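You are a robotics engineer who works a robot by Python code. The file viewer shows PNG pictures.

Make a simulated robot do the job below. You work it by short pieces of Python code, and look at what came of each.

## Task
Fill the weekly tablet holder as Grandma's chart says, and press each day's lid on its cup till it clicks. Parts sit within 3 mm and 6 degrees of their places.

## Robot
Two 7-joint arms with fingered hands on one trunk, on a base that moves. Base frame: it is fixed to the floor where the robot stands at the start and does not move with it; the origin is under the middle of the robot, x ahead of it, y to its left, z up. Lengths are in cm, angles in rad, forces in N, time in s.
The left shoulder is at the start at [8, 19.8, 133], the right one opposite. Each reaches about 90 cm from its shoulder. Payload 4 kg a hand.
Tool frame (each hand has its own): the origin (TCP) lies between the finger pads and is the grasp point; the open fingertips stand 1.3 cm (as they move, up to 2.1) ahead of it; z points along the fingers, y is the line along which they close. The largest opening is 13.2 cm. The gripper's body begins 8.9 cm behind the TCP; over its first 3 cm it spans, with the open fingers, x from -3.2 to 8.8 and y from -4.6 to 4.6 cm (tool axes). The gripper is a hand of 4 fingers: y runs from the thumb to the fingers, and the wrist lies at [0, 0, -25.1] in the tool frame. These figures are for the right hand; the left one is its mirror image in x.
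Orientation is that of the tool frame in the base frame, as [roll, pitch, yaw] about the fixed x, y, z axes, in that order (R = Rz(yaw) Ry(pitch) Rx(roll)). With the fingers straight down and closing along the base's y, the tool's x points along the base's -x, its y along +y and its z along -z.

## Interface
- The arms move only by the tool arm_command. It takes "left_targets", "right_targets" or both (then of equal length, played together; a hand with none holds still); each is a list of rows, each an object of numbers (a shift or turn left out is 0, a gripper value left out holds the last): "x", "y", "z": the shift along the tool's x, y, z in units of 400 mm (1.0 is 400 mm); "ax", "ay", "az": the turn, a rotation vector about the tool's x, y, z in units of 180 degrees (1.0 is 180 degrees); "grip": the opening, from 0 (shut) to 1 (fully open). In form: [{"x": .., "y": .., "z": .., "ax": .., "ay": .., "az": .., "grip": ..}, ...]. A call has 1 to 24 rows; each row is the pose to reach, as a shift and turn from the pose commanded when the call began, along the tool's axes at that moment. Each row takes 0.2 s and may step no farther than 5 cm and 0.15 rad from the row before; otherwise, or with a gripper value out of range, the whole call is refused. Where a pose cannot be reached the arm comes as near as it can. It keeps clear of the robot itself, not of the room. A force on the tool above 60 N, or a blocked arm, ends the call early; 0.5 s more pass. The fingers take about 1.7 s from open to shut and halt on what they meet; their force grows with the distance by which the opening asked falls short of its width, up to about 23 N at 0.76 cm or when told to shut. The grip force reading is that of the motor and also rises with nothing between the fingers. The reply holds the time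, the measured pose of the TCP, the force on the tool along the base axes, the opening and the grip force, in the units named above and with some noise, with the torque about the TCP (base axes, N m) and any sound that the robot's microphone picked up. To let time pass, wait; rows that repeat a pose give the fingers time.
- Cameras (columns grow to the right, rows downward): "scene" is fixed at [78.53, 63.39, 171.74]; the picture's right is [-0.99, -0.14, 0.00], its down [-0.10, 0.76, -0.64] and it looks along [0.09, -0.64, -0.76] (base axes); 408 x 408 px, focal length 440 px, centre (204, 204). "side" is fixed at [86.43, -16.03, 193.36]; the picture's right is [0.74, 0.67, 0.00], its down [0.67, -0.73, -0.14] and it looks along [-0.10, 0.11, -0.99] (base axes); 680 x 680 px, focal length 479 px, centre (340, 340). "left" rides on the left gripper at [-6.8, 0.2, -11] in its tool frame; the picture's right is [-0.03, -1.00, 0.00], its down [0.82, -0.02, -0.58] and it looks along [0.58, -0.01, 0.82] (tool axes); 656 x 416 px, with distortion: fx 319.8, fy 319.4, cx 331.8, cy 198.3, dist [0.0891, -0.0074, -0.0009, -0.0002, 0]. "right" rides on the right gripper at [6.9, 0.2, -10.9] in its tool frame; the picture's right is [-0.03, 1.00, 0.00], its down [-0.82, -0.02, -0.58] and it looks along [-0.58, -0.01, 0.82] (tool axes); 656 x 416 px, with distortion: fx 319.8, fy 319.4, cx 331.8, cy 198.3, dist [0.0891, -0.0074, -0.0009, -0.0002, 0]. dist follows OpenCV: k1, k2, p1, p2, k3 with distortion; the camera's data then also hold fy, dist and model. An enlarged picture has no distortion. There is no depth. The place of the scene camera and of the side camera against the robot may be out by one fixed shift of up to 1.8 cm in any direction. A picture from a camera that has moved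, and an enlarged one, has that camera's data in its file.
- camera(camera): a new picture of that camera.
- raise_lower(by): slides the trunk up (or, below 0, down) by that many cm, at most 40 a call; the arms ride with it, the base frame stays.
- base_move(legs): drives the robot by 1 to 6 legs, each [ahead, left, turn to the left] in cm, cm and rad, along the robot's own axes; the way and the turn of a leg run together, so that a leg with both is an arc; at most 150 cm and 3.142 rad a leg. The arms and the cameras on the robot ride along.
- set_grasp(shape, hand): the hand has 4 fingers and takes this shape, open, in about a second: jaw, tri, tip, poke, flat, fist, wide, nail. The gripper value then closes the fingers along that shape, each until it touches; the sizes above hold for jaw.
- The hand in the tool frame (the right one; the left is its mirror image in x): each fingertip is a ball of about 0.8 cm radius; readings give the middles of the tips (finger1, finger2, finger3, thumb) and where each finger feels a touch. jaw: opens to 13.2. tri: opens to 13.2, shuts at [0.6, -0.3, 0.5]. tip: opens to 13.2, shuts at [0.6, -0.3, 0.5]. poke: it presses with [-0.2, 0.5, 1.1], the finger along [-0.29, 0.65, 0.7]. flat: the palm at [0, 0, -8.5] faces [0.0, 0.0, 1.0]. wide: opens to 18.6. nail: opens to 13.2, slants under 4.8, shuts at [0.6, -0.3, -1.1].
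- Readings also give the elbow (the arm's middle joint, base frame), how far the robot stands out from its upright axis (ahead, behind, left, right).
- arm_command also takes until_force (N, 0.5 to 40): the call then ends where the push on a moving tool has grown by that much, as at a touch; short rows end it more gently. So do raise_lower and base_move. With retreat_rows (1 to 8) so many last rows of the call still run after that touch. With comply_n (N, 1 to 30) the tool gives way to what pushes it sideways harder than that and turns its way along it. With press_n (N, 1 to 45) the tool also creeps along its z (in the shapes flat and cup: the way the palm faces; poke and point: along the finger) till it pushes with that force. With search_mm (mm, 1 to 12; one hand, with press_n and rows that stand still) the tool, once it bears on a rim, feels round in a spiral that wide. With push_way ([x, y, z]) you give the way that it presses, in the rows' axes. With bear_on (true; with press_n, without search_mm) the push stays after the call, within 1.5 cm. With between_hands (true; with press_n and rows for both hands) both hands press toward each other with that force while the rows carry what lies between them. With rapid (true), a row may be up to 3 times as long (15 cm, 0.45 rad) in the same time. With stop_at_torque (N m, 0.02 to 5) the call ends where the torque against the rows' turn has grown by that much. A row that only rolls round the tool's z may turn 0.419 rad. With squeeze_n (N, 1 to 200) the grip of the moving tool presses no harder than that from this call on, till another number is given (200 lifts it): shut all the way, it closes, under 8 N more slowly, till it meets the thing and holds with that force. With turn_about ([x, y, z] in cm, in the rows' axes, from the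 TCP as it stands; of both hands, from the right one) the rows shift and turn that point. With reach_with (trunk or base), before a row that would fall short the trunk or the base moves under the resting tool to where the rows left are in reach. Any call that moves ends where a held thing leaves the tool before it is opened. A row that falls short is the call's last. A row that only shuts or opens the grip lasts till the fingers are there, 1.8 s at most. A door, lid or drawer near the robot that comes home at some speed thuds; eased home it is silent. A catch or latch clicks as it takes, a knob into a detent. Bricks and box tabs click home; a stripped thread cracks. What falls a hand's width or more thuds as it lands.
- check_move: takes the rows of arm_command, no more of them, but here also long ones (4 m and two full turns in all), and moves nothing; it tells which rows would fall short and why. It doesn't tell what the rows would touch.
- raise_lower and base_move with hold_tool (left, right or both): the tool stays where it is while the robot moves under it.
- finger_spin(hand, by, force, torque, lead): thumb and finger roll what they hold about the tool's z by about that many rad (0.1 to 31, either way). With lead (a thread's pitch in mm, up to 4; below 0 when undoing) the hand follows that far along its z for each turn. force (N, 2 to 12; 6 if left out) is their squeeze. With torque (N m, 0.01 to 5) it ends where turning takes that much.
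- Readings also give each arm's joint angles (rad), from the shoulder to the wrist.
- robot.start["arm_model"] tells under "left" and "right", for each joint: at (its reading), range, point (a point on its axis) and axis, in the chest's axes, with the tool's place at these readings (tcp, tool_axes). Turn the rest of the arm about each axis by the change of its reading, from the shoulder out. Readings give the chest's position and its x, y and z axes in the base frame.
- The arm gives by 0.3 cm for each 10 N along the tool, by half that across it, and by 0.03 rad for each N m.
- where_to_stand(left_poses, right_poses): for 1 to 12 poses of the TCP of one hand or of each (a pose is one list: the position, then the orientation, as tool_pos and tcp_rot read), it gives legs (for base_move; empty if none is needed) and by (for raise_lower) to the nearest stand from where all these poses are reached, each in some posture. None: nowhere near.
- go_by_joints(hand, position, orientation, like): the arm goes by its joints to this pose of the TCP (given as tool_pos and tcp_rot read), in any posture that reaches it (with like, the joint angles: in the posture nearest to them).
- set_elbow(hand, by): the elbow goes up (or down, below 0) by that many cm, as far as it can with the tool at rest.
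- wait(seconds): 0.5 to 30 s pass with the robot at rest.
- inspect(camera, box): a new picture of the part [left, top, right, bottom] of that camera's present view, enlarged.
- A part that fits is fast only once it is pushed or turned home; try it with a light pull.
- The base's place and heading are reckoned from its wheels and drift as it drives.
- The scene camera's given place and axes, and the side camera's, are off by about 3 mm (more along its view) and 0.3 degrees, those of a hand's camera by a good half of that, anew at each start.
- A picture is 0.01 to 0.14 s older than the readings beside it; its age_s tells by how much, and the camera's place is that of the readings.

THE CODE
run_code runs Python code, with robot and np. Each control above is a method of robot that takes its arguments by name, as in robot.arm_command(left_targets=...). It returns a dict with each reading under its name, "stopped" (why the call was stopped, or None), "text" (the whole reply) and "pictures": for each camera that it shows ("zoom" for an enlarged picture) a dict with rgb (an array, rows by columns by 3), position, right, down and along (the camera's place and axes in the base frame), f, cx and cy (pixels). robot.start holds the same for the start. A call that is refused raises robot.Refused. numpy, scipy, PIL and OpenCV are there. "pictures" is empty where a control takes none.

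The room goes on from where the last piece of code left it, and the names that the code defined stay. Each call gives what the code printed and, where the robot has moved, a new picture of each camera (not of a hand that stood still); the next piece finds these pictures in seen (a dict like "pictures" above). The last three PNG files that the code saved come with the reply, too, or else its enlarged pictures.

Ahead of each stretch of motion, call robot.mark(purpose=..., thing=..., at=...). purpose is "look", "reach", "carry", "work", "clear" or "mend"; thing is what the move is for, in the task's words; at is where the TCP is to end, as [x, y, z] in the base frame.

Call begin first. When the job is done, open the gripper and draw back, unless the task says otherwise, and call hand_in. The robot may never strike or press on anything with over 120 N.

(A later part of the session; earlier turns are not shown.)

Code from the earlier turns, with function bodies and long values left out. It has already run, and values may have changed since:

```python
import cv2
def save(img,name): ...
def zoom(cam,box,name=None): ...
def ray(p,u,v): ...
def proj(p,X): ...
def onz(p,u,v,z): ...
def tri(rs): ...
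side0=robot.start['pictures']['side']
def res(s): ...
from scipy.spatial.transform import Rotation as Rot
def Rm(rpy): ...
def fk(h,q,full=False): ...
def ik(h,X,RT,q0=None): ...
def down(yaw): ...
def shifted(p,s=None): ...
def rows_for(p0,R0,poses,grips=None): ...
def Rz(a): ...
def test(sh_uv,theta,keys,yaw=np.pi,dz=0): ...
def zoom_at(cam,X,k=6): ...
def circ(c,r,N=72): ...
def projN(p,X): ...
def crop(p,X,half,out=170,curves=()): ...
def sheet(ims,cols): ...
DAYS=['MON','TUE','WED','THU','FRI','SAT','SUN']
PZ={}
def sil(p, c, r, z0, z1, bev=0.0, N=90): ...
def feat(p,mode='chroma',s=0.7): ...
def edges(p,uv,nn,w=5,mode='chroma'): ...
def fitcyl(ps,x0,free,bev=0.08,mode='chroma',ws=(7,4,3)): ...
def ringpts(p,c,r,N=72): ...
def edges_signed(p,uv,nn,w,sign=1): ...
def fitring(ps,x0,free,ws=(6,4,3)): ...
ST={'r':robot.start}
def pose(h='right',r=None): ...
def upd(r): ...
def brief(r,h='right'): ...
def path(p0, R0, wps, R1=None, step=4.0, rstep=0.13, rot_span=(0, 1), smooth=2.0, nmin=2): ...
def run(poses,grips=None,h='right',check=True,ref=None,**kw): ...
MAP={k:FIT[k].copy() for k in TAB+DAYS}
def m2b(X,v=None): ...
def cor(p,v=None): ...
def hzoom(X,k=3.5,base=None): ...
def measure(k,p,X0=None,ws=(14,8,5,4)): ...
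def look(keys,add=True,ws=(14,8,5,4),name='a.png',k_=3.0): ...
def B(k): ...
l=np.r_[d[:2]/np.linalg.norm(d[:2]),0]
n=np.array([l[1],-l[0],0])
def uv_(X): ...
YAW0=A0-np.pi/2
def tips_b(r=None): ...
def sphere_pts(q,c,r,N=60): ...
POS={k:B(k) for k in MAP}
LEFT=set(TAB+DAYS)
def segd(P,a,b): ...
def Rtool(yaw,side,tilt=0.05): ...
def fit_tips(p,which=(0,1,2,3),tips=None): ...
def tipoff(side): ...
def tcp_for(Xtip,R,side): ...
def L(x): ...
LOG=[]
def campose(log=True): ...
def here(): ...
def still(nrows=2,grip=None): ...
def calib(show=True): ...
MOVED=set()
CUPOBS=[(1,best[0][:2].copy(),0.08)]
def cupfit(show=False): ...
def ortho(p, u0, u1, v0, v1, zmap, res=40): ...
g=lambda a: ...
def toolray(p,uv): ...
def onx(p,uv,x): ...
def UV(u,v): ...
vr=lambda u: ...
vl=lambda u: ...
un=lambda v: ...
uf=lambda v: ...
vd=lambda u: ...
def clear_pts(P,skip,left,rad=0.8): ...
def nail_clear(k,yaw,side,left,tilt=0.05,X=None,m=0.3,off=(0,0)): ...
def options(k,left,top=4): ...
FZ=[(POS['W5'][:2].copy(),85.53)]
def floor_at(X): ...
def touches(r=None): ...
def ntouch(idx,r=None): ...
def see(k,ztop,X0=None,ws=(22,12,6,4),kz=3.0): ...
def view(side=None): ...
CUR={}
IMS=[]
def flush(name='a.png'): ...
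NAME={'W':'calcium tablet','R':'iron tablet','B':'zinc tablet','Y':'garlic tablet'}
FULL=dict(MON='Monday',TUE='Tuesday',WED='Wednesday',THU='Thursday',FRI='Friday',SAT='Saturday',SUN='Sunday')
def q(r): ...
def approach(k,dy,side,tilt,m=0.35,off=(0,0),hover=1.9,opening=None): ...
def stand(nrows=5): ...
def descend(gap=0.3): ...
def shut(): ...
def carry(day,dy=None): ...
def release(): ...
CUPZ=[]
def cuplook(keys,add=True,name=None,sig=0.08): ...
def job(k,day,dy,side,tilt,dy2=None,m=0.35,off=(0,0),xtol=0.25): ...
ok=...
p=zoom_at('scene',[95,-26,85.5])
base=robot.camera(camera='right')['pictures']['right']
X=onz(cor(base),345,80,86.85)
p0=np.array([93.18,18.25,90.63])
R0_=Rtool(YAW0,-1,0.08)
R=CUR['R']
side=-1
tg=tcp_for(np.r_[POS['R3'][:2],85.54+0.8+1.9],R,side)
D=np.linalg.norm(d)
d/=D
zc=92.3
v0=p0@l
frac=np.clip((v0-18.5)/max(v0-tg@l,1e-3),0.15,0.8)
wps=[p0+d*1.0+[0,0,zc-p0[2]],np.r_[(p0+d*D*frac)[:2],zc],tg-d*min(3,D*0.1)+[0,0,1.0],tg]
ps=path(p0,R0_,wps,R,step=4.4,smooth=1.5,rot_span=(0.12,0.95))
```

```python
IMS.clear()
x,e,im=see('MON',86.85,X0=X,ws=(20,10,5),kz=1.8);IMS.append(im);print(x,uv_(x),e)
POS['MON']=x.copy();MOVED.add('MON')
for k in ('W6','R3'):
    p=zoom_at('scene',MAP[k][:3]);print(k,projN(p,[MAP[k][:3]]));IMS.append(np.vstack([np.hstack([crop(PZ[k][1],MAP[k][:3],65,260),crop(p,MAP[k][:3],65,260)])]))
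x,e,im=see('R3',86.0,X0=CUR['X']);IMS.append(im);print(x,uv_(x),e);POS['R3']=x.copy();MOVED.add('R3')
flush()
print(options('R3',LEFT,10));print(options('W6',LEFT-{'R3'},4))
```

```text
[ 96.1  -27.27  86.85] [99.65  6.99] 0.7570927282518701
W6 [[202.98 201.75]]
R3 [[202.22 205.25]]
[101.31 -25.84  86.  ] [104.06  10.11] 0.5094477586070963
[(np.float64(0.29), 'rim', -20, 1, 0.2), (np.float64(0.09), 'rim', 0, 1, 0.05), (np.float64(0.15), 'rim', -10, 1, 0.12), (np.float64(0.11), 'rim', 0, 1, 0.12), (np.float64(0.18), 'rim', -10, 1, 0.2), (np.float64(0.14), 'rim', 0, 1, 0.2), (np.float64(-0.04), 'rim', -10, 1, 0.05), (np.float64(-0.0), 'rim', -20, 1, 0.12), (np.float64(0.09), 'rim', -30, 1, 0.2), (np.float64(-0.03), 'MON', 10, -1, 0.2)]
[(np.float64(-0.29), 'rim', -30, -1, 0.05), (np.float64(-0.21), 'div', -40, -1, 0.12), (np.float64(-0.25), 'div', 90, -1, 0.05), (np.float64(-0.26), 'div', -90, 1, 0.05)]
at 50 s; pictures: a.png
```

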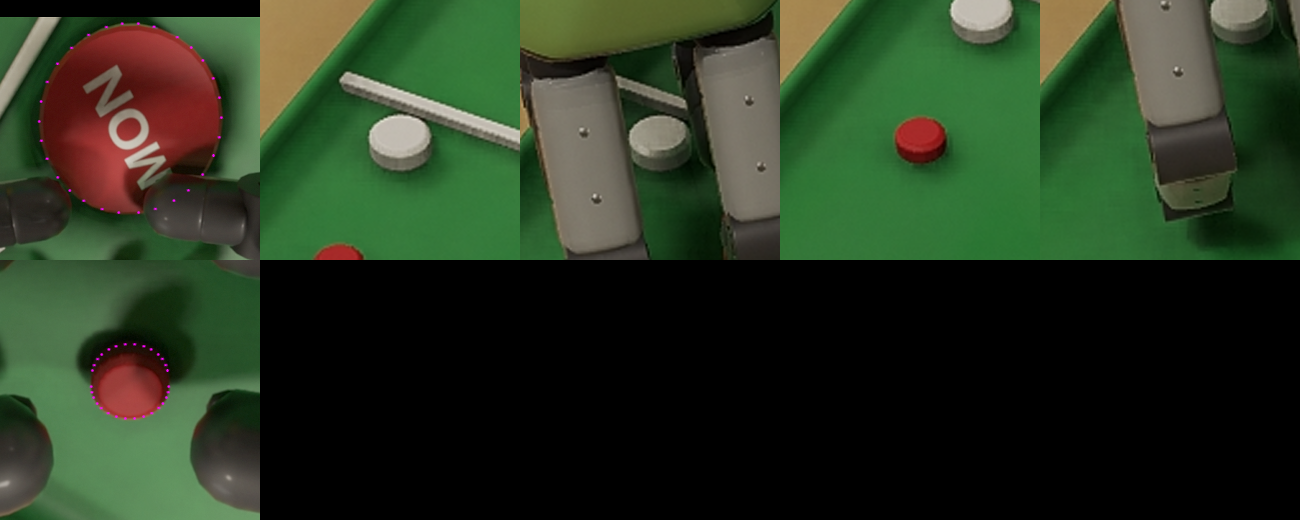

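```python
SEEN_R3=POS['R3'].copy();dlt=B('R3')-SEEN_R3;dlt[2]=0
MONseen=POS['MON'].copy();POS['MON']=MONseen+dlt;POS['R3']=B('R3');MOVED.discard('R3')
print(uv_(POS['MON']),uv_(POS['R3']))
for sd in (1,-1):
  for tilt in (0.06,0.15,0.22,0.3):
    print(sd,tilt,' '.join('%d:%.2f%s'%(dy,*nail_clear('R3',YAW0+np.radians(dy),sd,LEFT,tilt,m=0.28)) for dy in range(-100,101,10) if nail_clear('R3',YAW0+np.radians(dy),sd,LEFT,tilt,m=0.28)[0]>-0.1))
```

```text
[100.     6.85] [104.41   9.97]
1 0.06 0:-0.03rim
1 0.15 -20:-0.04rim -10:0.03rim 0:0.01rim
1 0.22 -100:0.08rim -90:0.08rim -80:0.08rim -70:0.08rim -60:0.08rim -50:0.08rim -40:0.08rim -30:0.08rim -20:0.12rim -10:0.06rim 0:0.04rim 60:-0.03MON
1 0.3 -100:0.39rim -90:0.39rim -80:0.39rim -70:0.39rim -60:0.39rim -50:0.39rim -40:0.39rim -30:0.30rim -20:0.15rim -10:0.08rim 0:0.06rim 60:0.03MON 70:0.10MON 80:-0.09MON 90:-0.09MON 100:-0.09MON
-1 0.06 
-1 0.15 
-1 0.22 10:-0.01MON 70:0.08rim 80:0.08rim 90:0.08rim 100:0.08rim
-1 0.3 -100:-0.09MON -90:-0.09MON -80:-0.09MON -70:-0.09MON -60:-0.09MON -50:-0.09MON -40:-0.09MON -30:-0.09MON -20:-0.09MON -10:-0.09MON 0:0.06rim 10:0.05MON 70:0.07MON 80:0.39rim 90:0.39rim 100:0.39rim
at 50 s; pictures: none, as the robot has not moved
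```

```python
from scipy.ndimage import uniform_filter1d
def shoulder():
    r=ST['r'];c=np.array(r['chest position']);h=r['robot x, y, heading'][2];return c+Rz(h)@np.array([7.75,-19.69,0.04])
def path(p0,R0,wps,R1=None,step=4.0,rstep=0.13,rot_span=(0,1),smooth=2.0,nmin=2,zw=1.8):
    P=[np.array(p0,float)]+[np.array(w,float) for w in wps]
    dense=[P[0]]
    for a,b in zip(P[:-1],P[1:]):
        m=max(1,int(np.linalg.norm(b-a)/0.1)); dense+=list(a+(b-a)*np.arange(1,m+1)[:,None]/m)
    dense=np.array(dense)
    if smooth and len(P)>2:
        w=int(smooth*10)*2+1; w=min(w,2*(len(dense)//2)-1); hw=w//2
        pad=np.vstack([2*dense[0]-dense[hw:0:-1],dense,2*dense[-1]-dense[-2:-hw-2:-1]])
        dense=uniform_filter1d(pad,w,axis=0)[hw:len(pad)-hw]
    R1=R0 if R1 is None else R1; rv=Rot.from_matrix(R0.T@R1).as_rotvec(); ang=np.linalg.norm(rv)
    fr=np.linspace(0,1,len(dense))[:,None]
    wrist=dense-25.1*((1-fr)*R0[:,2]+fr*R1[:,2]);beta=2*np.arccos(np.clip(np.linalg.norm(wrist-shoulder(),axis=1)/64.9,0,0.995))
    dd=np.diff(dense,axis=0)*[1,1,zw]
    s=np.r_[0,np.cumsum(np.maximum(np.linalg.norm(dd,axis=1),np.abs(np.diff(beta))*55))]
    def ease(t,a=0.22):
        t=np.clip(t,0,1);v=1/(1-a)
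        return np.where(t<a,v*t*t/(2*a),np.where(t>1-a,1-v*(1-t)**2/(2*a),v*(t-a/2)))
    N=int(max(nmin,np.ceil(s[-1]/0.78/step),np.ceil(ang/0.85/rstep/(rot_span[1]-rot_span[0]))))
    t=np.arange(1,N+1)/N; e=ease(t)*s[-1]; er=ease((t-rot_span[0])/(rot_span[1]-rot_span[0]),0.15)
    return [(np.array([np.interp(x,s,dense[:,i]) for i in range(3)]),R0@Rot.from_rotvec(rv*y).as_matrix()) for x,y in zip(e,er)]
def fitpath(*a,nmax=24,step=4.0,**kw):
    while True:
        ps=path(*a,step=step,**kw)
        if len(ps)<=nmax or step>=4.85: return ps
        step=min(4.85,step+0.15)
def approach(k,dy,side,tilt,m=0.35,off=(0,0),hover=3.0,opening=None,purpose='reach',X0=None):
    R=Rtool(YAW0+np.radians(dy),side,tilt);w=opening or 2*(MAP[k][3]+m)
    CUR.update(k=k,side=side,R=R,tilt=tilt,off=np.r_[off,0.],w=w)
    X0=POS[k] if X0 is None else X0
    p0,R0_=here();fz=floor_at(X0)
    tg=tcp_for(np.r_[X0[:2],fz+0.8+hover],R,side)+R@CUR['off']
    robot.mark(purpose=purpose,thing=NAME[k[0]],at=L(tg-[0,0,hover]))
    d=tg-p0;d[2]=0;D=np.linalg.norm(d);d/=D
    if D>10:
        zc=93.6
        wps=[p0+d*1.0+[0,0,2.0],np.r_[(p0+d*5)[:2],zc],np.r_[(tg-d*5)[:2],zc-0.8],tg-d*0.8+[0,0,2.0],tg];span=(0.15,0.9)
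    else: wps=[p0+[0,0,max(1.2,tg[2]-p0[2])],tg];span=(0.3,1)
    ps=fitpath(p0,R0_,wps,R,step=4.2 if D>10 else 2.5,smooth=1.5 if D>10 else 0.6,rot_span=span)
    r=run(ps,[None]*3+[w/13.2]*(len(ps)-3),ref=(p0,R0_));q(r);print('  rows',len(ps),'pose error',here()[0]-tg)
    X,e,im=see(k,fz+MAP[k][4],X0=X0);IMS.append(im);print('  seen',k,X,'off',X[:2]-X0[:2],'res',round(e,2))
    CUR['X']=X;return np.linalg.norm(X[:2]-X0[:2]),e
def descend(gap=0.3):
    pc,Rc=campose();R=CUR['R'];X=CUR['X']
    tg=tcp_for(np.r_[X[:2],floor_at(X)+0.8+0.5*CUR['tilt']+gap],R,CUR['side'])+R@CUR['off']
    tg[:2]-=(R@np.array([0,0,0.6]))[:2]
    ps=[(np.r_[pc[:2]+(tg-pc)[:2]*a,pc[2]+(tg-pc)[2]*b],R) for a,b in ((0.6,0.25),(1,0.6),(1,0.87),(1,1))]
    r=run(ps,ref=(pc,Rc));q(r)
    if r['right_wrist_force'][2]>5: return False,np.zeros(3)
    return stand()
d,e=approach('R3',-40,1,0.26,m=0.3,hover=2.0,purpose='mend',X0=SEEN_R3)
flush()
```

```text
t 53.1 [102.94, -24.87, 87.32] F [0.0, 0.5, -0.4] w 1.9 touch None stop None
  rows 9 pose error [-0.02 -0.06 -0.35]
  seen R3 [101.27 -26.06  86.  ] off [-0.04 -0.22] res 0.4
at 53 s; pictures: scene, right, side, a.png
```

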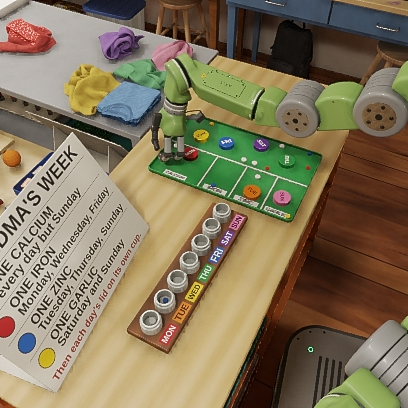

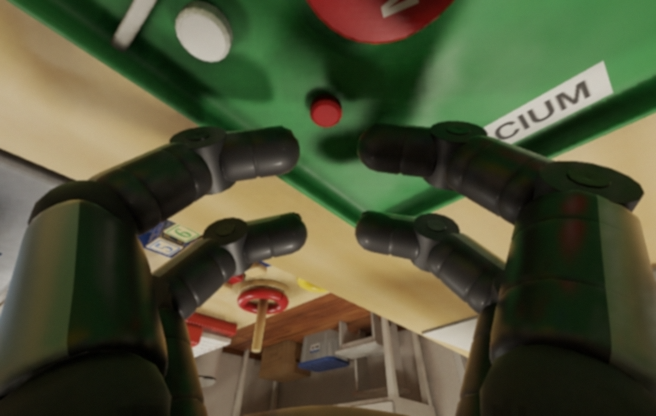

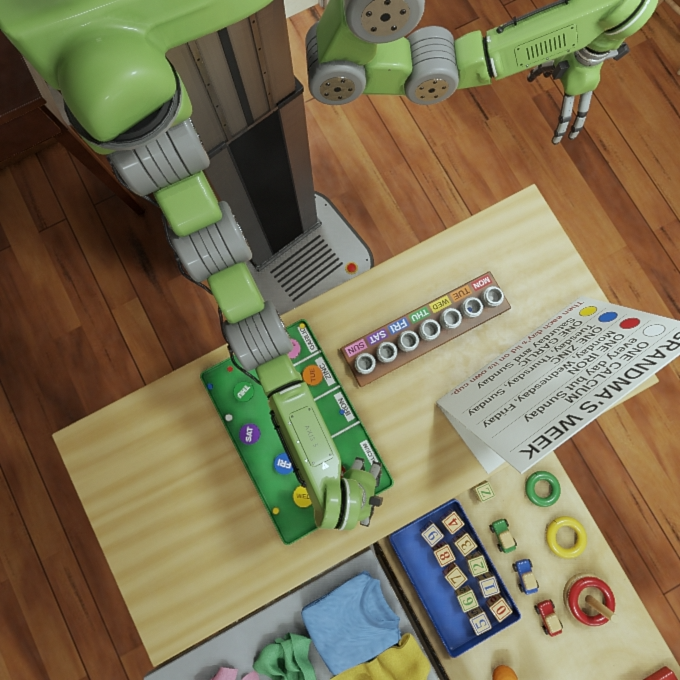

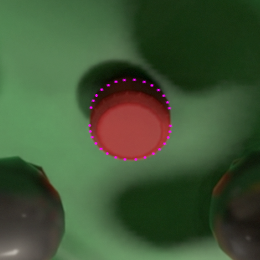

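```python
robot.mark(purpose='reach',thing='iron tablet',at=L(pose()[0]-[0,0,1.7]))
ok,rel=descend(0.25);print(ok,rel)
if ok and abs(rel[0]+0.15)<0.3 and abs(rel[1])<0.3: print(shut())
flush()
```

```text
t 54.3 [102.82, -24.87, 86.09] F [-0.1, 1.0, 0.0] w 1.9 touch None stop None
  t 55.6 [102.95, -24.96, 85.72] F [-0.64, -0.1, 1.05] w 1.82 touch [[2.32, 1.23, -0.3], None, None, [1.57, -4.3, -1.13]] stop None
  floor 85.69 expected 85.54 tablet against the pinch [ 0.06 -0.03  0.67] res 0.43
True [ 0.06 -0.03  0.67]
  t 56.3 [102.99, -24.94, 85.77] F [0.0, -0.6, 4.0] w 0.7 touch [[2.01, 0.61, -0.52], None, None, [2.12, -0.61, -0.49]] stop None
True
at 56 s; pictures: scene, right, side, a.png
```

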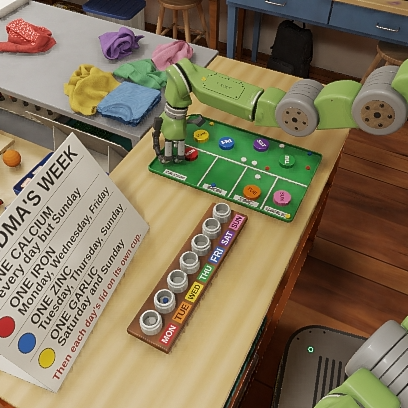

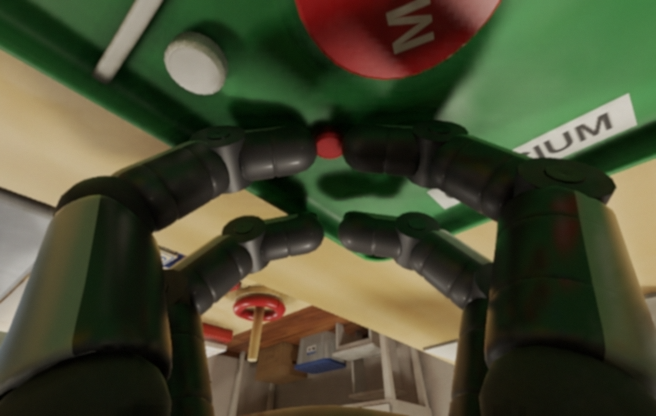

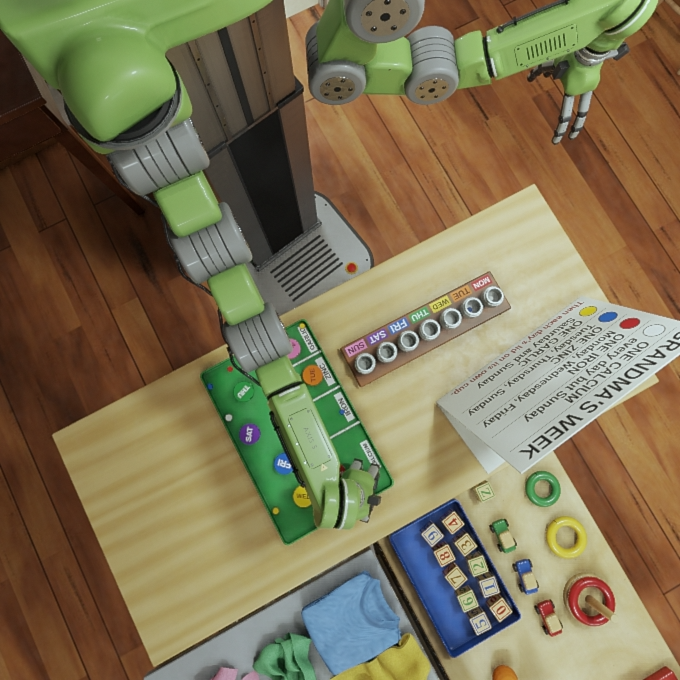

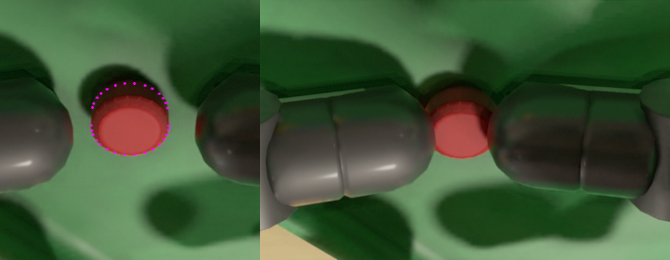

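```python
print(ST['r']['right_finger_force'],ST['r']['right_fingertips'])
def carry(day,dy=None,tilt=None):
    k=CUR['k'];side=CUR['side'];R=CUR['R'];p0,R0_=here();tilt=CUR['tilt'] if tilt is None else tilt
    R2=R if dy is None else Rtool(YAW0+np.radians(dy),side,tilt)
    tg=tcp_for(np.r_[POS['c'+day][:2],RIMZ+0.8+0.5*tilt+0.65],R2,side);tg[:2]-=(R2@np.array([0,0,0.6]))[:2]
    robot.mark(purpose='carry',thing=f"{NAME[k[0]]} to {FULL[day]}'s cup",at=L(tg))
    lift=[(p0+[0,0,0.8*i],R) for i in (1,2)];p1=lift[-1][0]
    d=tg-p1;d[2]=0;D=np.linalg.norm(d);d/=D;zc=tg[2]+3.2
    ps=fitpath(p1,R,[p1+[0,0,2.2],p1+d*min(7,D*0.4)+[0,0,zc-p1[2]],np.r_[tg[:2]-d[:2]*2.0,zc],tg+[0,0,1.0],tg],R2,step=4.2,nmax=22,smooth=1.2,rot_span=(0.1,0.9),zw=1.5)
    ps=lift+ps
    if len(ps)>24:
        # too long for one call: end the first call high over the cup
        ps=lift+fitpath(p1,R,[p1+[0,0,2.2],p1+d*min(7,D*0.4)+[0,0,zc-p1[2]],np.r_[tg[:2]-d[:2]*4.0,zc],tg+[0,0,2.4]],R2,step=4.2,nmax=22,smooth=1.2,rot_span=(0.1,0.9),zw=1.2)
        r=run(ps,ref=(p0,R0_));q(r)
        if not r['stopped']:
            pc,Rc=here();r=run([(np.r_[tg[:2],pc[2]+(tg[2]-pc[2])*b],R2) for b in (0.4,0.8,1)],ref=(pc,Rc))
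    else: r=run(ps,ref=(p0,R0_))
    q(r);CUR.update(R=R2,day=day,tg=tg);LEFT.discard(k)
    IMS.append(view())
    held=ntouch((0,3) if side>0 else (1,2))==2 and not r['stopped']
    pc,Rc=here();err=(pc-tg);print('  held',held,'pose error',err,'rows',len(ps))
    return held and np.linalg.norm(err[:2])<0.45
RIMZ=90.11
if carry('MON'): release();cuplook(['MON','TUE'])
flush()
```

```text
0.1 [[1.85, 1.27, -1.03], [-1.74, 0.95, -1.05], [-1.78, -1.08, -1.05], [1.78, -1.07, -0.95]]
  t 62.1 [97.4, 26.15, 90.98] F [-0.8, 0.3, 0.1] w 0.0 touch None stop None
  held False pose error [ 0.05  0.   -0.11] rows 24
at 62 s; pictures: scene, right, side, a.png
```

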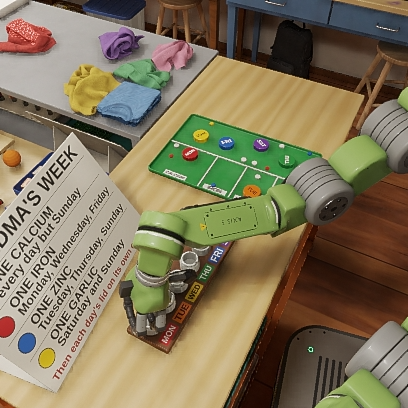

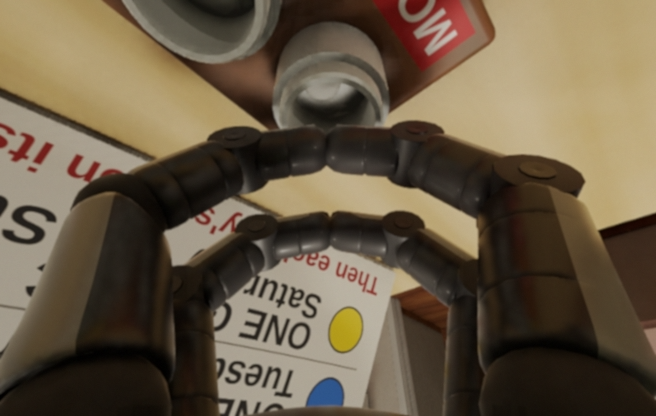

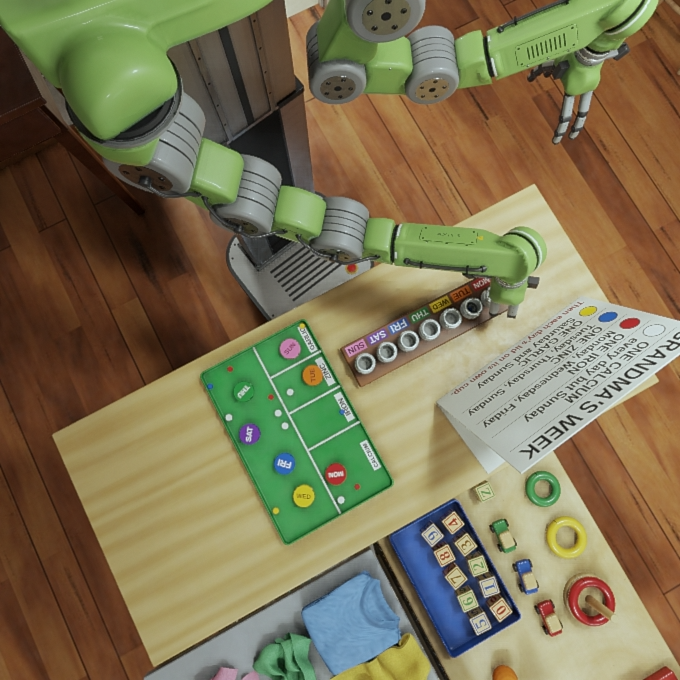

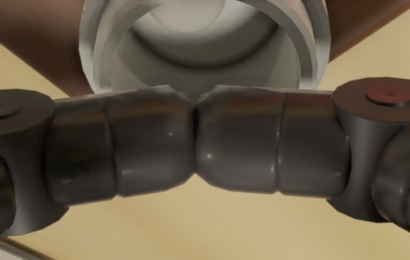

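```python
LEFT.add('R3')
LINK=np.array([[0,0],[0.55,0.2],[1.1,0.4],[1.65,0.6],[2.2,0.8],[2.5,1.2],[2.9,2.4]])
def remap(k):
    p=zoom_at('side',MAP[k][:3]);x,e=fitcyl([p],MAP[k],[0,1],ws=(14,7,4,3),mode='rgb' if k=='THU' else 'chroma');print('remap',k,x[:2]-MAP[k][:2],round(e,2));return x,e
x,e=remap('R3');MAP['R3']=x;POS['R3']=B('R3')
x,e=remap('W6');MAP['W6']=x;POS['W6']=B('W6')
MAP['MON'][:2]=onz(side0,335.5,474.5,85.8)[:2];x,e=remap('MON');MAP['MON']=x;MOVED.discard('MON');POS['MON']=B('MON');print(uv_(POS['MON']),uv_(POS['R3']),uv_(POS['W6']))
for tilt in (0.2,0.26):
    print(tilt,' '.join('%d:%.2f%s'%(dy,*nail_clear('R3',YAW0+np.radians(dy),1,LEFT,tilt,m=0.3)) for dy in range(-90,1,10)))
def shut():
    r=upd(robot.arm_command(right_targets=still(2,0),press_n=3,squeeze_n=5));q(r)
    for i in range(2):
        if r['right_finger_force']>4: break
        r=upd(robot.arm_command(right_targets=still(2,0),press_n=3));q(r)
    print('  squeeze',r['right_finger_force']);IMS.append(view())
    side=CUR['side'];return ntouch((0,3) if side>0 else (1,2))==2 and r['right_finger_force']>4
def lift():
    k=CUR['k'];p0,R0_=here();R=CUR['R']
    robot.mark(purpose='carry',thing=NAME[k[0]],at=L(p0+[0,0,2.4]))
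    r=run([(p0+[0,0,0.8*i],R) for i in (1,2,3)],ref=(p0,R0_));q(r);IMS.append(view())
    return ntouch((0,3) if CUR['side']>0 else (1,2))==2 and not r['stopped']
def carry(day,dy=None,tilt=None):
    k=CUR['k'];side=CUR['side'];R=CUR['R'];p1,R0_=here();tilt=CUR['tilt'] if tilt is None else tilt
    R2=R if dy is None else Rtool(YAW0+np.radians(dy),side,tilt)
    tg=tcp_for(np.r_[POS['c'+day][:2],RIMZ+0.8+0.5*tilt+0.65],R2,side);tg[:2]-=(R2@np.array([0,0,0.6]))[:2]
    robot.mark(purpose='carry',thing=f"{NAME[k[0]]} to {FULL[day]}'s cup",at=L(tg))
    d=tg-p1;d[2]=0;D=np.linalg.norm(d);d/=D;zc=tg[2]+3.0
    ps=fitpath(p1,R,[p1+[0,0,1.5],p1+d*min(7,D*0.4)+[0,0,zc-p1[2]],np.r_[tg[:2]-d[:2]*2.0,zc],tg+[0,0,1.0],tg],R2,step=4.2,nmax=24,smooth=1.2,rot_span=(0.1,0.9),zw=1.5)
    r=run(ps,ref=(p1,R0_))
    q(r);CUR.update(R=R2,day=day,tg=tg)
    IMS.append(view())
    held=ntouch((0,3) if side>0 else (1,2))==2 and not r['stopped']
    if held: LEFT.discard(k)
    pc,Rc=here();err=(pc-tg);print('  held',held,'pose error',err,'rows',len(ps))
    return held and np.linalg.norm(err[:2])<0.45
X0=POS['R3']-dlt
d,e=approach('R3',-65,1,0.25,m=0.3,hover=3.0,purpose='mend',X0=X0)
if d<0.5 and e<1:
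    robot.mark(purpose='reach',thing='iron tablet',at=L(pose()[0]-[0,0,3]))
    ok,rel=descend(0.3);print(ok,rel)
    if ok and abs(rel[0]-0.15)<0.3 and abs(rel[1])<0.3:
        if shut(): print(lift())
flush()
```

```text
remap R3 [ 0.11 -0.01] 0.08
remap W6 [0.02 0.01] 0.11
remap MON [0.05 0.09] 0.26
[99.88  7.15] [104.51  10.  ] [105.3    5.56]
0.2 -90:-0.00rim -80:-0.00rim -70:0.00rim -60:-0.00rim -50:-0.00rim -40:-0.00rim -30:-0.02rim -20:-0.12rim -10:-0.14rim 0:-0.18rim
0.26 -90:0.24rim -80:0.24rim -70:0.24rim -60:0.24rim -50:0.24rim -40:0.17rim -30:0.01rim -20:-0.09rim -10:-0.11rim 0:-0.16MON
  t 67.1 [103.44, -25.65, 88.87] F [-0.7, 0.0, 0.3] w 1.67 touch None stop None
  rows 20 pose error [0.15 0.04 0.14]
  seen R3 [101.45 -25.96  86.01] off [ 0.04 -0.11] res 0.33
  t 68.2 [103.17, -25.89, 86.05] F [-0.2, -0.8, -0.2] w 1.67 touch None stop None
  t 69.4 [103.19, -25.86, 85.78] F [-0.02, 0.28, 1.42] w 1.66 touch [None, None, None, [2.19, -3.92, -1.02]] stop None
  floor 85.7 expected 85.55 tablet against the pinch [0.11 0.02 0.65] res 0.51
True [0.11 0.02 0.65]
  t 71.2 [103.16, -25.86, 85.75] F [0.21, 0.12, 2.45] w 0.42 touch [[1.71, 0.41, -0.59], None, None, [1.84, -0.66, -0.57]] stop None
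  squeeze 5.4
  t 72.3 [103.38, -25.81, 88.15] F [0.2, 0.6, -0.4] w 0.36 touch [[1.74, 0.52, -0.44], None, None, [1.75, -0.68, -0.55]] stop None
True
at 72 s; pictures: scene, right, side, a.png
```

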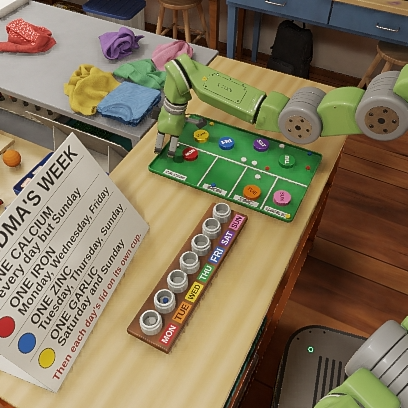

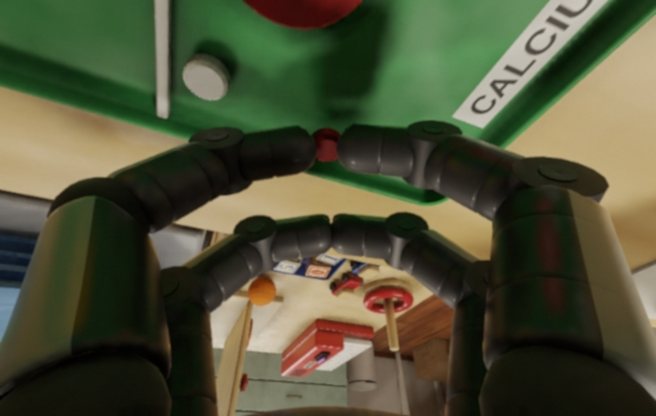

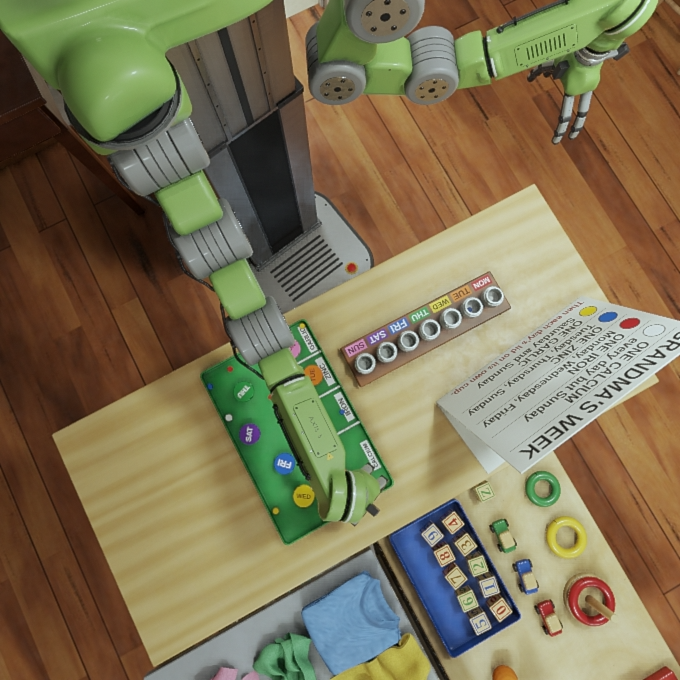

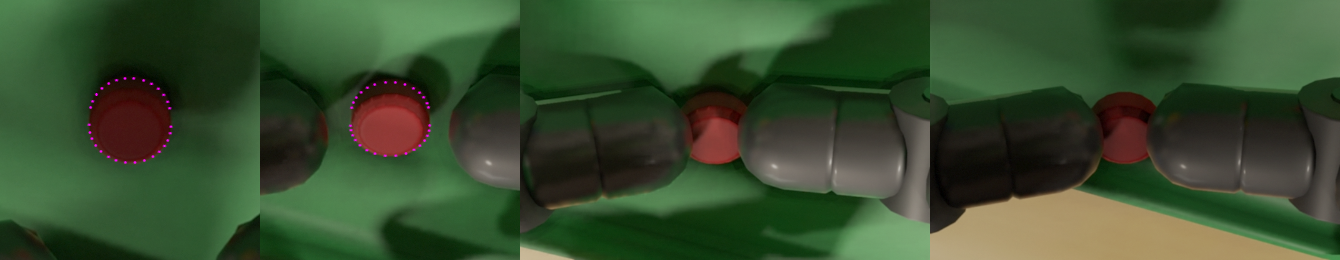

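```python
FZ[:]=FZ[:2];print(FZ)
LINK=np.array([[0,0],[0.55,0.17],[1.1,0.34],[1.65,0.5],[2.2,0.68],[2.5,1.1],[2.9,2.3]])
def job(k,day,dy,side,tilt,dy2=None,m=0.35,off=(0,0),xtol=0.28,X0=None):
    print(k,'->',day)
    d,e=approach(k,dy,side,tilt,m,off,X0=X0)
    if d>0.55 or e>1.0: print('STOP at hover');return False
    return finish(day,dy2,xtol)
def finish(day,dy2=None,xtol=0.28):
    off=CUR['off']
    ok,rel=descend()
    if not ok or abs(rel[0]+off[0]-CUR['side']*0.6*CUR['tilt'])>xtol or abs(rel[1]+off[1])>0.3: print('STOP at floor');return False
    return finish2(day,dy2)
def finish2(day,dy2=None):
    if not shut(): print('STOP at shut');return False
    if not lift(): print('STOP at lift');return False
    if not carry(day,dy2): print('STOP at cup');return False
    release();i=DAYS.index(day);cuplook(DAYS[max(i-1,0):i+2]);return True
ok=carry('MON',dy=-40,tilt=0.2)
if ok: release()
flush('a.png')
if ok: ok=job('B3','THU',0,-1,0.06);flush('b.png')
```

```text
[(array([ 85.41, -20.94]), 85.53), (array([ 93.27, -26.75]), np.float64(85.54336335224338))]
  t 76.9 [97.63, 26.32, 90.87] F [0.7, -0.3, 0.8] w 0.35 touch [[1.72, 0.48, -0.4], None, None, [1.6, -0.79, -0.39]] stop None
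  held True pose error [0.22 0.26 0.01] rows 21
  t 78.7 [97.53, 26.04, 90.82] F [-0.12, -0.06, 0.01] w 1.78 touch None stop None
B3 -> THU
  t 83.6 [87.5, -17.97, 88.36] F [-0.9, 0.2, -0.5] w 1.78 touch None stop None
  rows 19 pose error [-0.1   0.15  0.08]
  seen B3 [ 88.2  -16.37  86.  ] off [-0.06  0.03] res 0.56
  t 84.8 [87.55, -18.15, 85.67] F [1.0, -0.6, -0.2] w 1.78 touch None stop None
  t 86.3 [87.65, -18.2, 85.13] F [-0.09, -0.04, 1.89] w 1.93 touch [None, [-2.2, 1.37, -0.37], [-2.19, -1.32, -0.44], None] stop None
  floor 85.56 expected 85.54 tablet against the pinch [-0.08  0.02  0.58] res 0.7
  t 87.8 [87.42, -18.12, 85.2] F [0.25, 0.13, 2.04] w 0.35 touch [None, [-1.79, 0.67, -0.75], [-1.93, -0.61, -0.84], None] stop None
  squeeze 5.1
  t 89.1 [87.59, -18.27, 87.5] F [0.3, -0.3, 0.1] w 0.32 touch [None, [-1.8, 0.62, -0.55], [-1.88, -0.6, -0.54], None] stop None
  t 91.7 [89.61, 8.32, 90.65] F [0.2, 0.4, 0.7] w 0.32 touch [None, [-1.93, 0.59, -0.52], [-1.79, -0.63, -0.47], None] stop None
  held True pose error [-0.03  0.17  0.11] rows 11
  t 92.8 [89.62, 8.31, 90.65] F [0.05, -0.3, 0.17] w 1.79 touch None stop None
  cup WED [92.16 15.15 90.11] off [ 0.07  0.13 -0.15] score 1.0
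  cup THU [90.3  10.02 90.12] off [ 0.05  0.1  -0.14] score 0.61
  cup FRI [88.44  4.89 90.15] off [ 0.02  0.07 -0.1 ] score 0.69
at 93 s; pictures: scene, right, side, a.png, b.png
```

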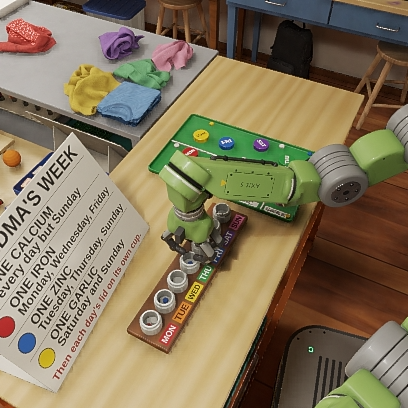

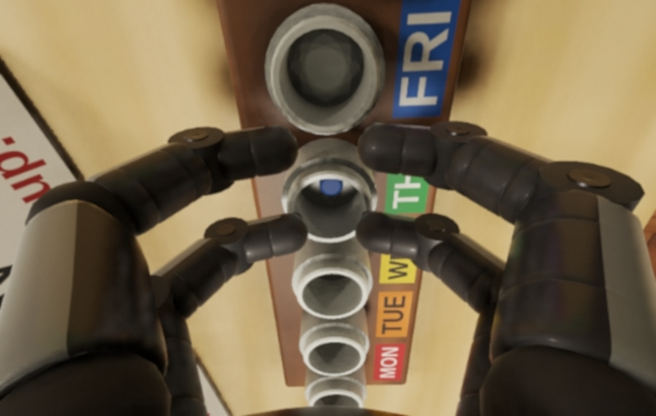

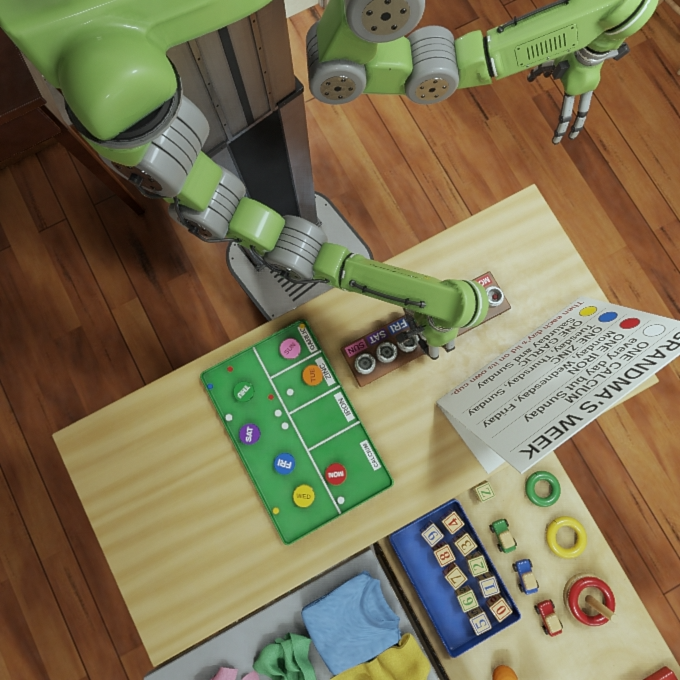

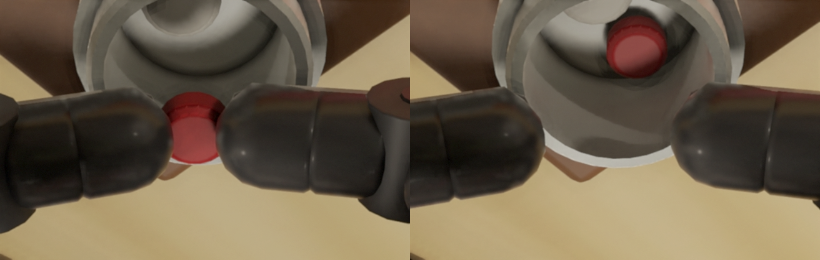

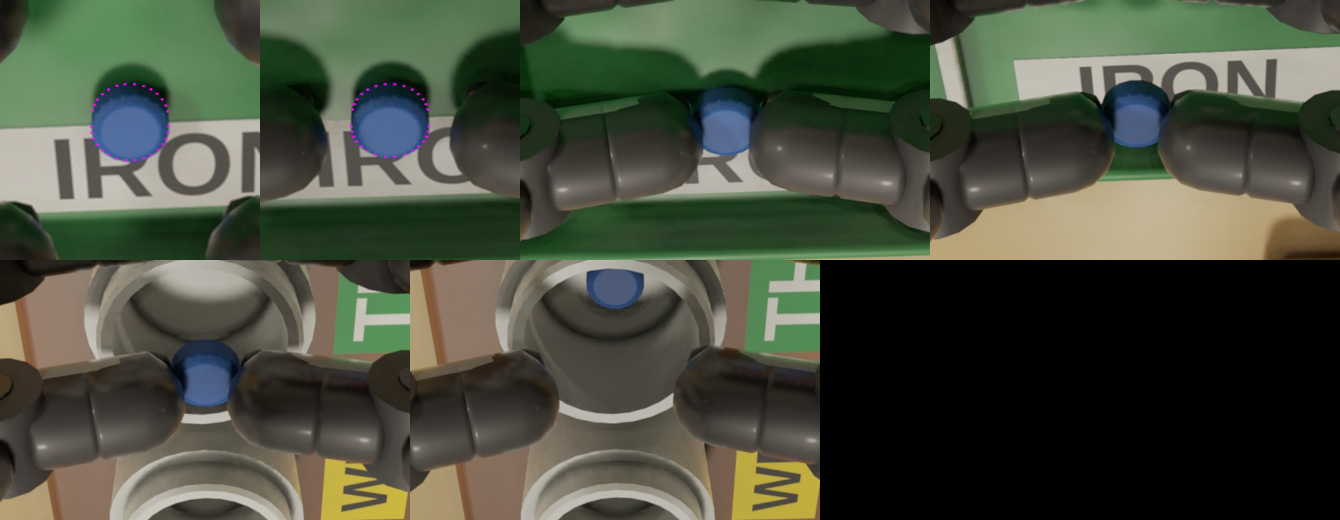

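```python
def options(k,left,top=4,m=0.28,tilts=(0.06,0.12,0.2,0.26),stepdeg=5):
    o=[]
    for dy in range(-95,96,stepdeg):
        for sd in (1,-1):
            for tilt in tilts:
                c,nm=nail_clear(k,YAW0+np.radians(dy),sd,left,tilt,m=m)
                o.append((min(c,0.35)-abs(dy)*0.001-(tilt-0.05)*0.6,round(float(c),2),nm,dy,sd,tilt))
    o.sort(key=lambda a:-a[0]);return [a[1:] for a in o[:top]]
for k in ('W1','W2','W3','W4','R2','Y2','R1'): print(k,options(k,LEFT,3))
print('after R2');  
for k in ('W2','W3','W4'): print(k,options(k,LEFT-{'R2'},3))
print('after W3')
for k in ('W2','R2','W4'): print(k,options(k,LEFT-{'W3'},3))
print('after W4')
for k in ('W2','R2','W3'): print(k,options(k,LEFT-{'W4'},3))
```

```text
W1 [(0.22, 'rim', -5, -1, 0.06), (0.21, 'SAT', -5, -1, 0.12), (0.17, 'SAT', -5, -1, 0.2)]
W2 [(0.1, 'div', 30, -1, 0.06), (0.13, 'W3', -25, 1, 0.12), (0.13, 'W3', 30, 1, 0.12)]
W3 [(0.11, 'W2', -25, -1, 0.06), (0.13, 'W2', -25, -1, 0.12), (0.16, 'W2', -25, -1, 0.2)]
W4 [(0.39, 'R2', 0, -1, 0.2), (0.4, 'R2', -5, -1, 0.2), (0.37, 'R2', 5, -1, 0.2)]
R2 [(0.25, 'W2', -20, 1, 0.2), (0.29, 'W2', -20, 1, 0.26), (0.25, 'W4', 20, 1, 0.2)]
Y2 [(0.36, 'rim', 0, -1, 0.06), (0.32, 'WED', 0, 1, 0.06), (0.36, 'rim', 0, -1, 0.12)]
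R1 [(0.37, 'rim', -85, -1, 0.06), (0.46, 'rim', -90, -1, 0.06), (0.46, 'rim', 90, 1, 0.06)]
after R2
W2 [(0.1, 'div', 30, -1, 0.06), (0.13, 'W3', -25, 1, 0.12), (0.13, 'W3', 30, 1, 0.12)]
W3 [(0.11, 'W2', -25, -1, 0.06), (0.13, 'W2', -25, -1, 0.12), (0.16, 'W2', -25, -1, 0.2)]
W4 [(0.44, 'div', 0, -1, 0.2), (0.45, 'div', -5, -1, 0.2), (0.44, 'W2', 5, -1, 0.2)]
after W3
W2 [(0.36, 'div', 20, -1, 0.06), (0.37, 'div', 20, 1, 0.12), (0.37, 'div', 20, -1, 0.12)]
R2 [(0.25, 'W2', -20, 1, 0.2), (0.29, 'W2', -20, 1, 0.26), (0.25, 'W4', 20, 1, 0.2)]
W4 [(0.39, 'R2', 0, -1, 0.2), (0.4, 'R2', -5, -1, 0.2), (0.37, 'R2', 5, -1, 0.2)]
after W4
W2 [(0.1, 'div', 30, -1, 0.06), (0.13, 'W3', -25, 1, 0.12), (0.13, 'W3', 30, 1, 0.12)]
R2 [(0.28, 'W2', 20, 1, 0.12), (0.28, 'W2', 20, 1, 0.2), (0.18, 'div', 20, 1, 0.06)]
W3 [(0.11, 'W2', -25, -1, 0.06), (0.13, 'W2', -25, -1, 0.12), (0.16, 'W2', -25, -1, 0.2)]
at 93 s; pictures: none, as the robot has not moved
```

```python
ok=job('W3','TUE',-25,-1,0.1,dy2=-10,m=0.3);flush('a.png')
if ok: ok=job('W2','WED',15,-1,0.07,dy2=5,m=0.33);flush('b.png')
```

```text
W3 -> TUE
  t 96.0 [79.51, -28.76, 88.39] F [-0.1, -0.4, 0.7] w 2.05 touch None stop None
  rows 15 pose error [-0.05 -0.12  0.06]
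  seen W3 [ 80.99 -27.12  86.08] off [0.05 0.16] res 0.33
  t 97.1 [79.68, -28.43, 85.53] F [0.3, -0.1, 0.1] w 2.05 touch None stop None
  t 98.3 [79.74, -28.52, 85.4] F [-0.03, -0.42, 1.69] w 2.09 touch [None, [-2.3, 2.68, -0.68], [-2.34, -1.37, -0.26], None] stop None
  floor 85.51 expected 85.51 tablet against the pinch [0.04 0.04 0.56] res 0.51
  t 100.1 [79.7, -28.49, 85.35] F [-0.16, -0.21, 1.94] w 0.46 touch [None, [-1.97, 1.55, -0.85], [-1.79, -0.65, -0.85], None] stop None
  squeeze 5.0
  t 101.1 [79.7, -28.37, 87.55] F [0.4, -0.9, 0.1] w 0.43 touch [None, [-1.74, 0.79, -0.5], [-1.73, -0.71, -0.5], None] stop None
  t 106.5 [93.04, 18.37, 90.66] F [0.5, -0.5, -0.2] w 0.42 touch [None, [-1.73, 0.9, -0.46], [-1.82, -0.77, -0.54], None] stop None
  held True pose error [ 0.03 -0.11  0.01] rows 22
  t 107.5 [93.05, 18.38, 90.68] F [-0.14, -0.05, 0.19] w 2.09 touch None stop None
  cup MON [95.77 25.27 90.13] off [ 0.02  0.02 -0.14] score 1.0
  cup TUE [93.9  20.14 90.14] off [-0.02 -0.02 -0.13] score 0.61
  cup WED [92.04 15.01 90.16] off [-0.06 -0.05 -0.1 ] score 0.85
W2 -> WED
  t 113.4 [77.73, -28.18, 88.42] F [-0.4, -0.1, 0.3] w 2.13 touch None stop None
  rows 23 pose error [ 0.03 -0.04  0.08]
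  seen W2 [ 77.98 -26.19  86.07] off [0.11 0.11] res 0.37
  t 114.6 [77.84, -28.01, 85.75] F [-0.3, -0.4, -0.4] w 2.13 touch None stop None
  t 115.9 [77.79, -27.88, 85.38] F [0.04, -0.31, 1.07] w 2.16 touch [None, [-2.27, 1.41, -0.33], [-2.27, -1.37, -0.27], None] stop None
  floor 85.59 expected 85.5 tablet against the pinch [0.04 0.06 0.54] res 0.46
  t 117.6 [77.89, -27.94, 85.28] F [0.05, 0.32, 2.5] w 0.38 touch [None, [-1.83, 0.81, -0.94], [-1.78, -0.74, -0.9], None] stop None
  squeeze 4.2
  t 119.2 [77.57, -27.98, 87.59] F [0.8, 0.4, -0.4] w 0.34 touch [None, [-1.72, 0.72, -0.62], [-1.72, -0.66, -0.55], None] stop None
  t 123.9 [91.54, 13.03, 90.56] F [0.2, 0.3, -0.6] w 0.33 touch [None, [-1.74, 0.73, -0.47], [-1.72, -0.8, -0.49], None] stop None
  held True pose error [-0.02 -0.11  0.07] rows 19
  t 125.0 [91.54, 13.02, 90.56] F [0.26, -0.18, -0.07] w 2.16 touch None stop None
  cup TUE [93.97 20.28 90.11] off [ 0.05  0.13 -0.15] score 1.0
  cup WED [92.12 15.13 90.13] off [ 0.03  0.08 -0.13] score 0.68
  cup THU [90.27 10.01 90.15] off [ 0.01  0.06 -0.1 ] score 0.9
at 125 s; pictures: scene, right, side, a.png, b.png
```

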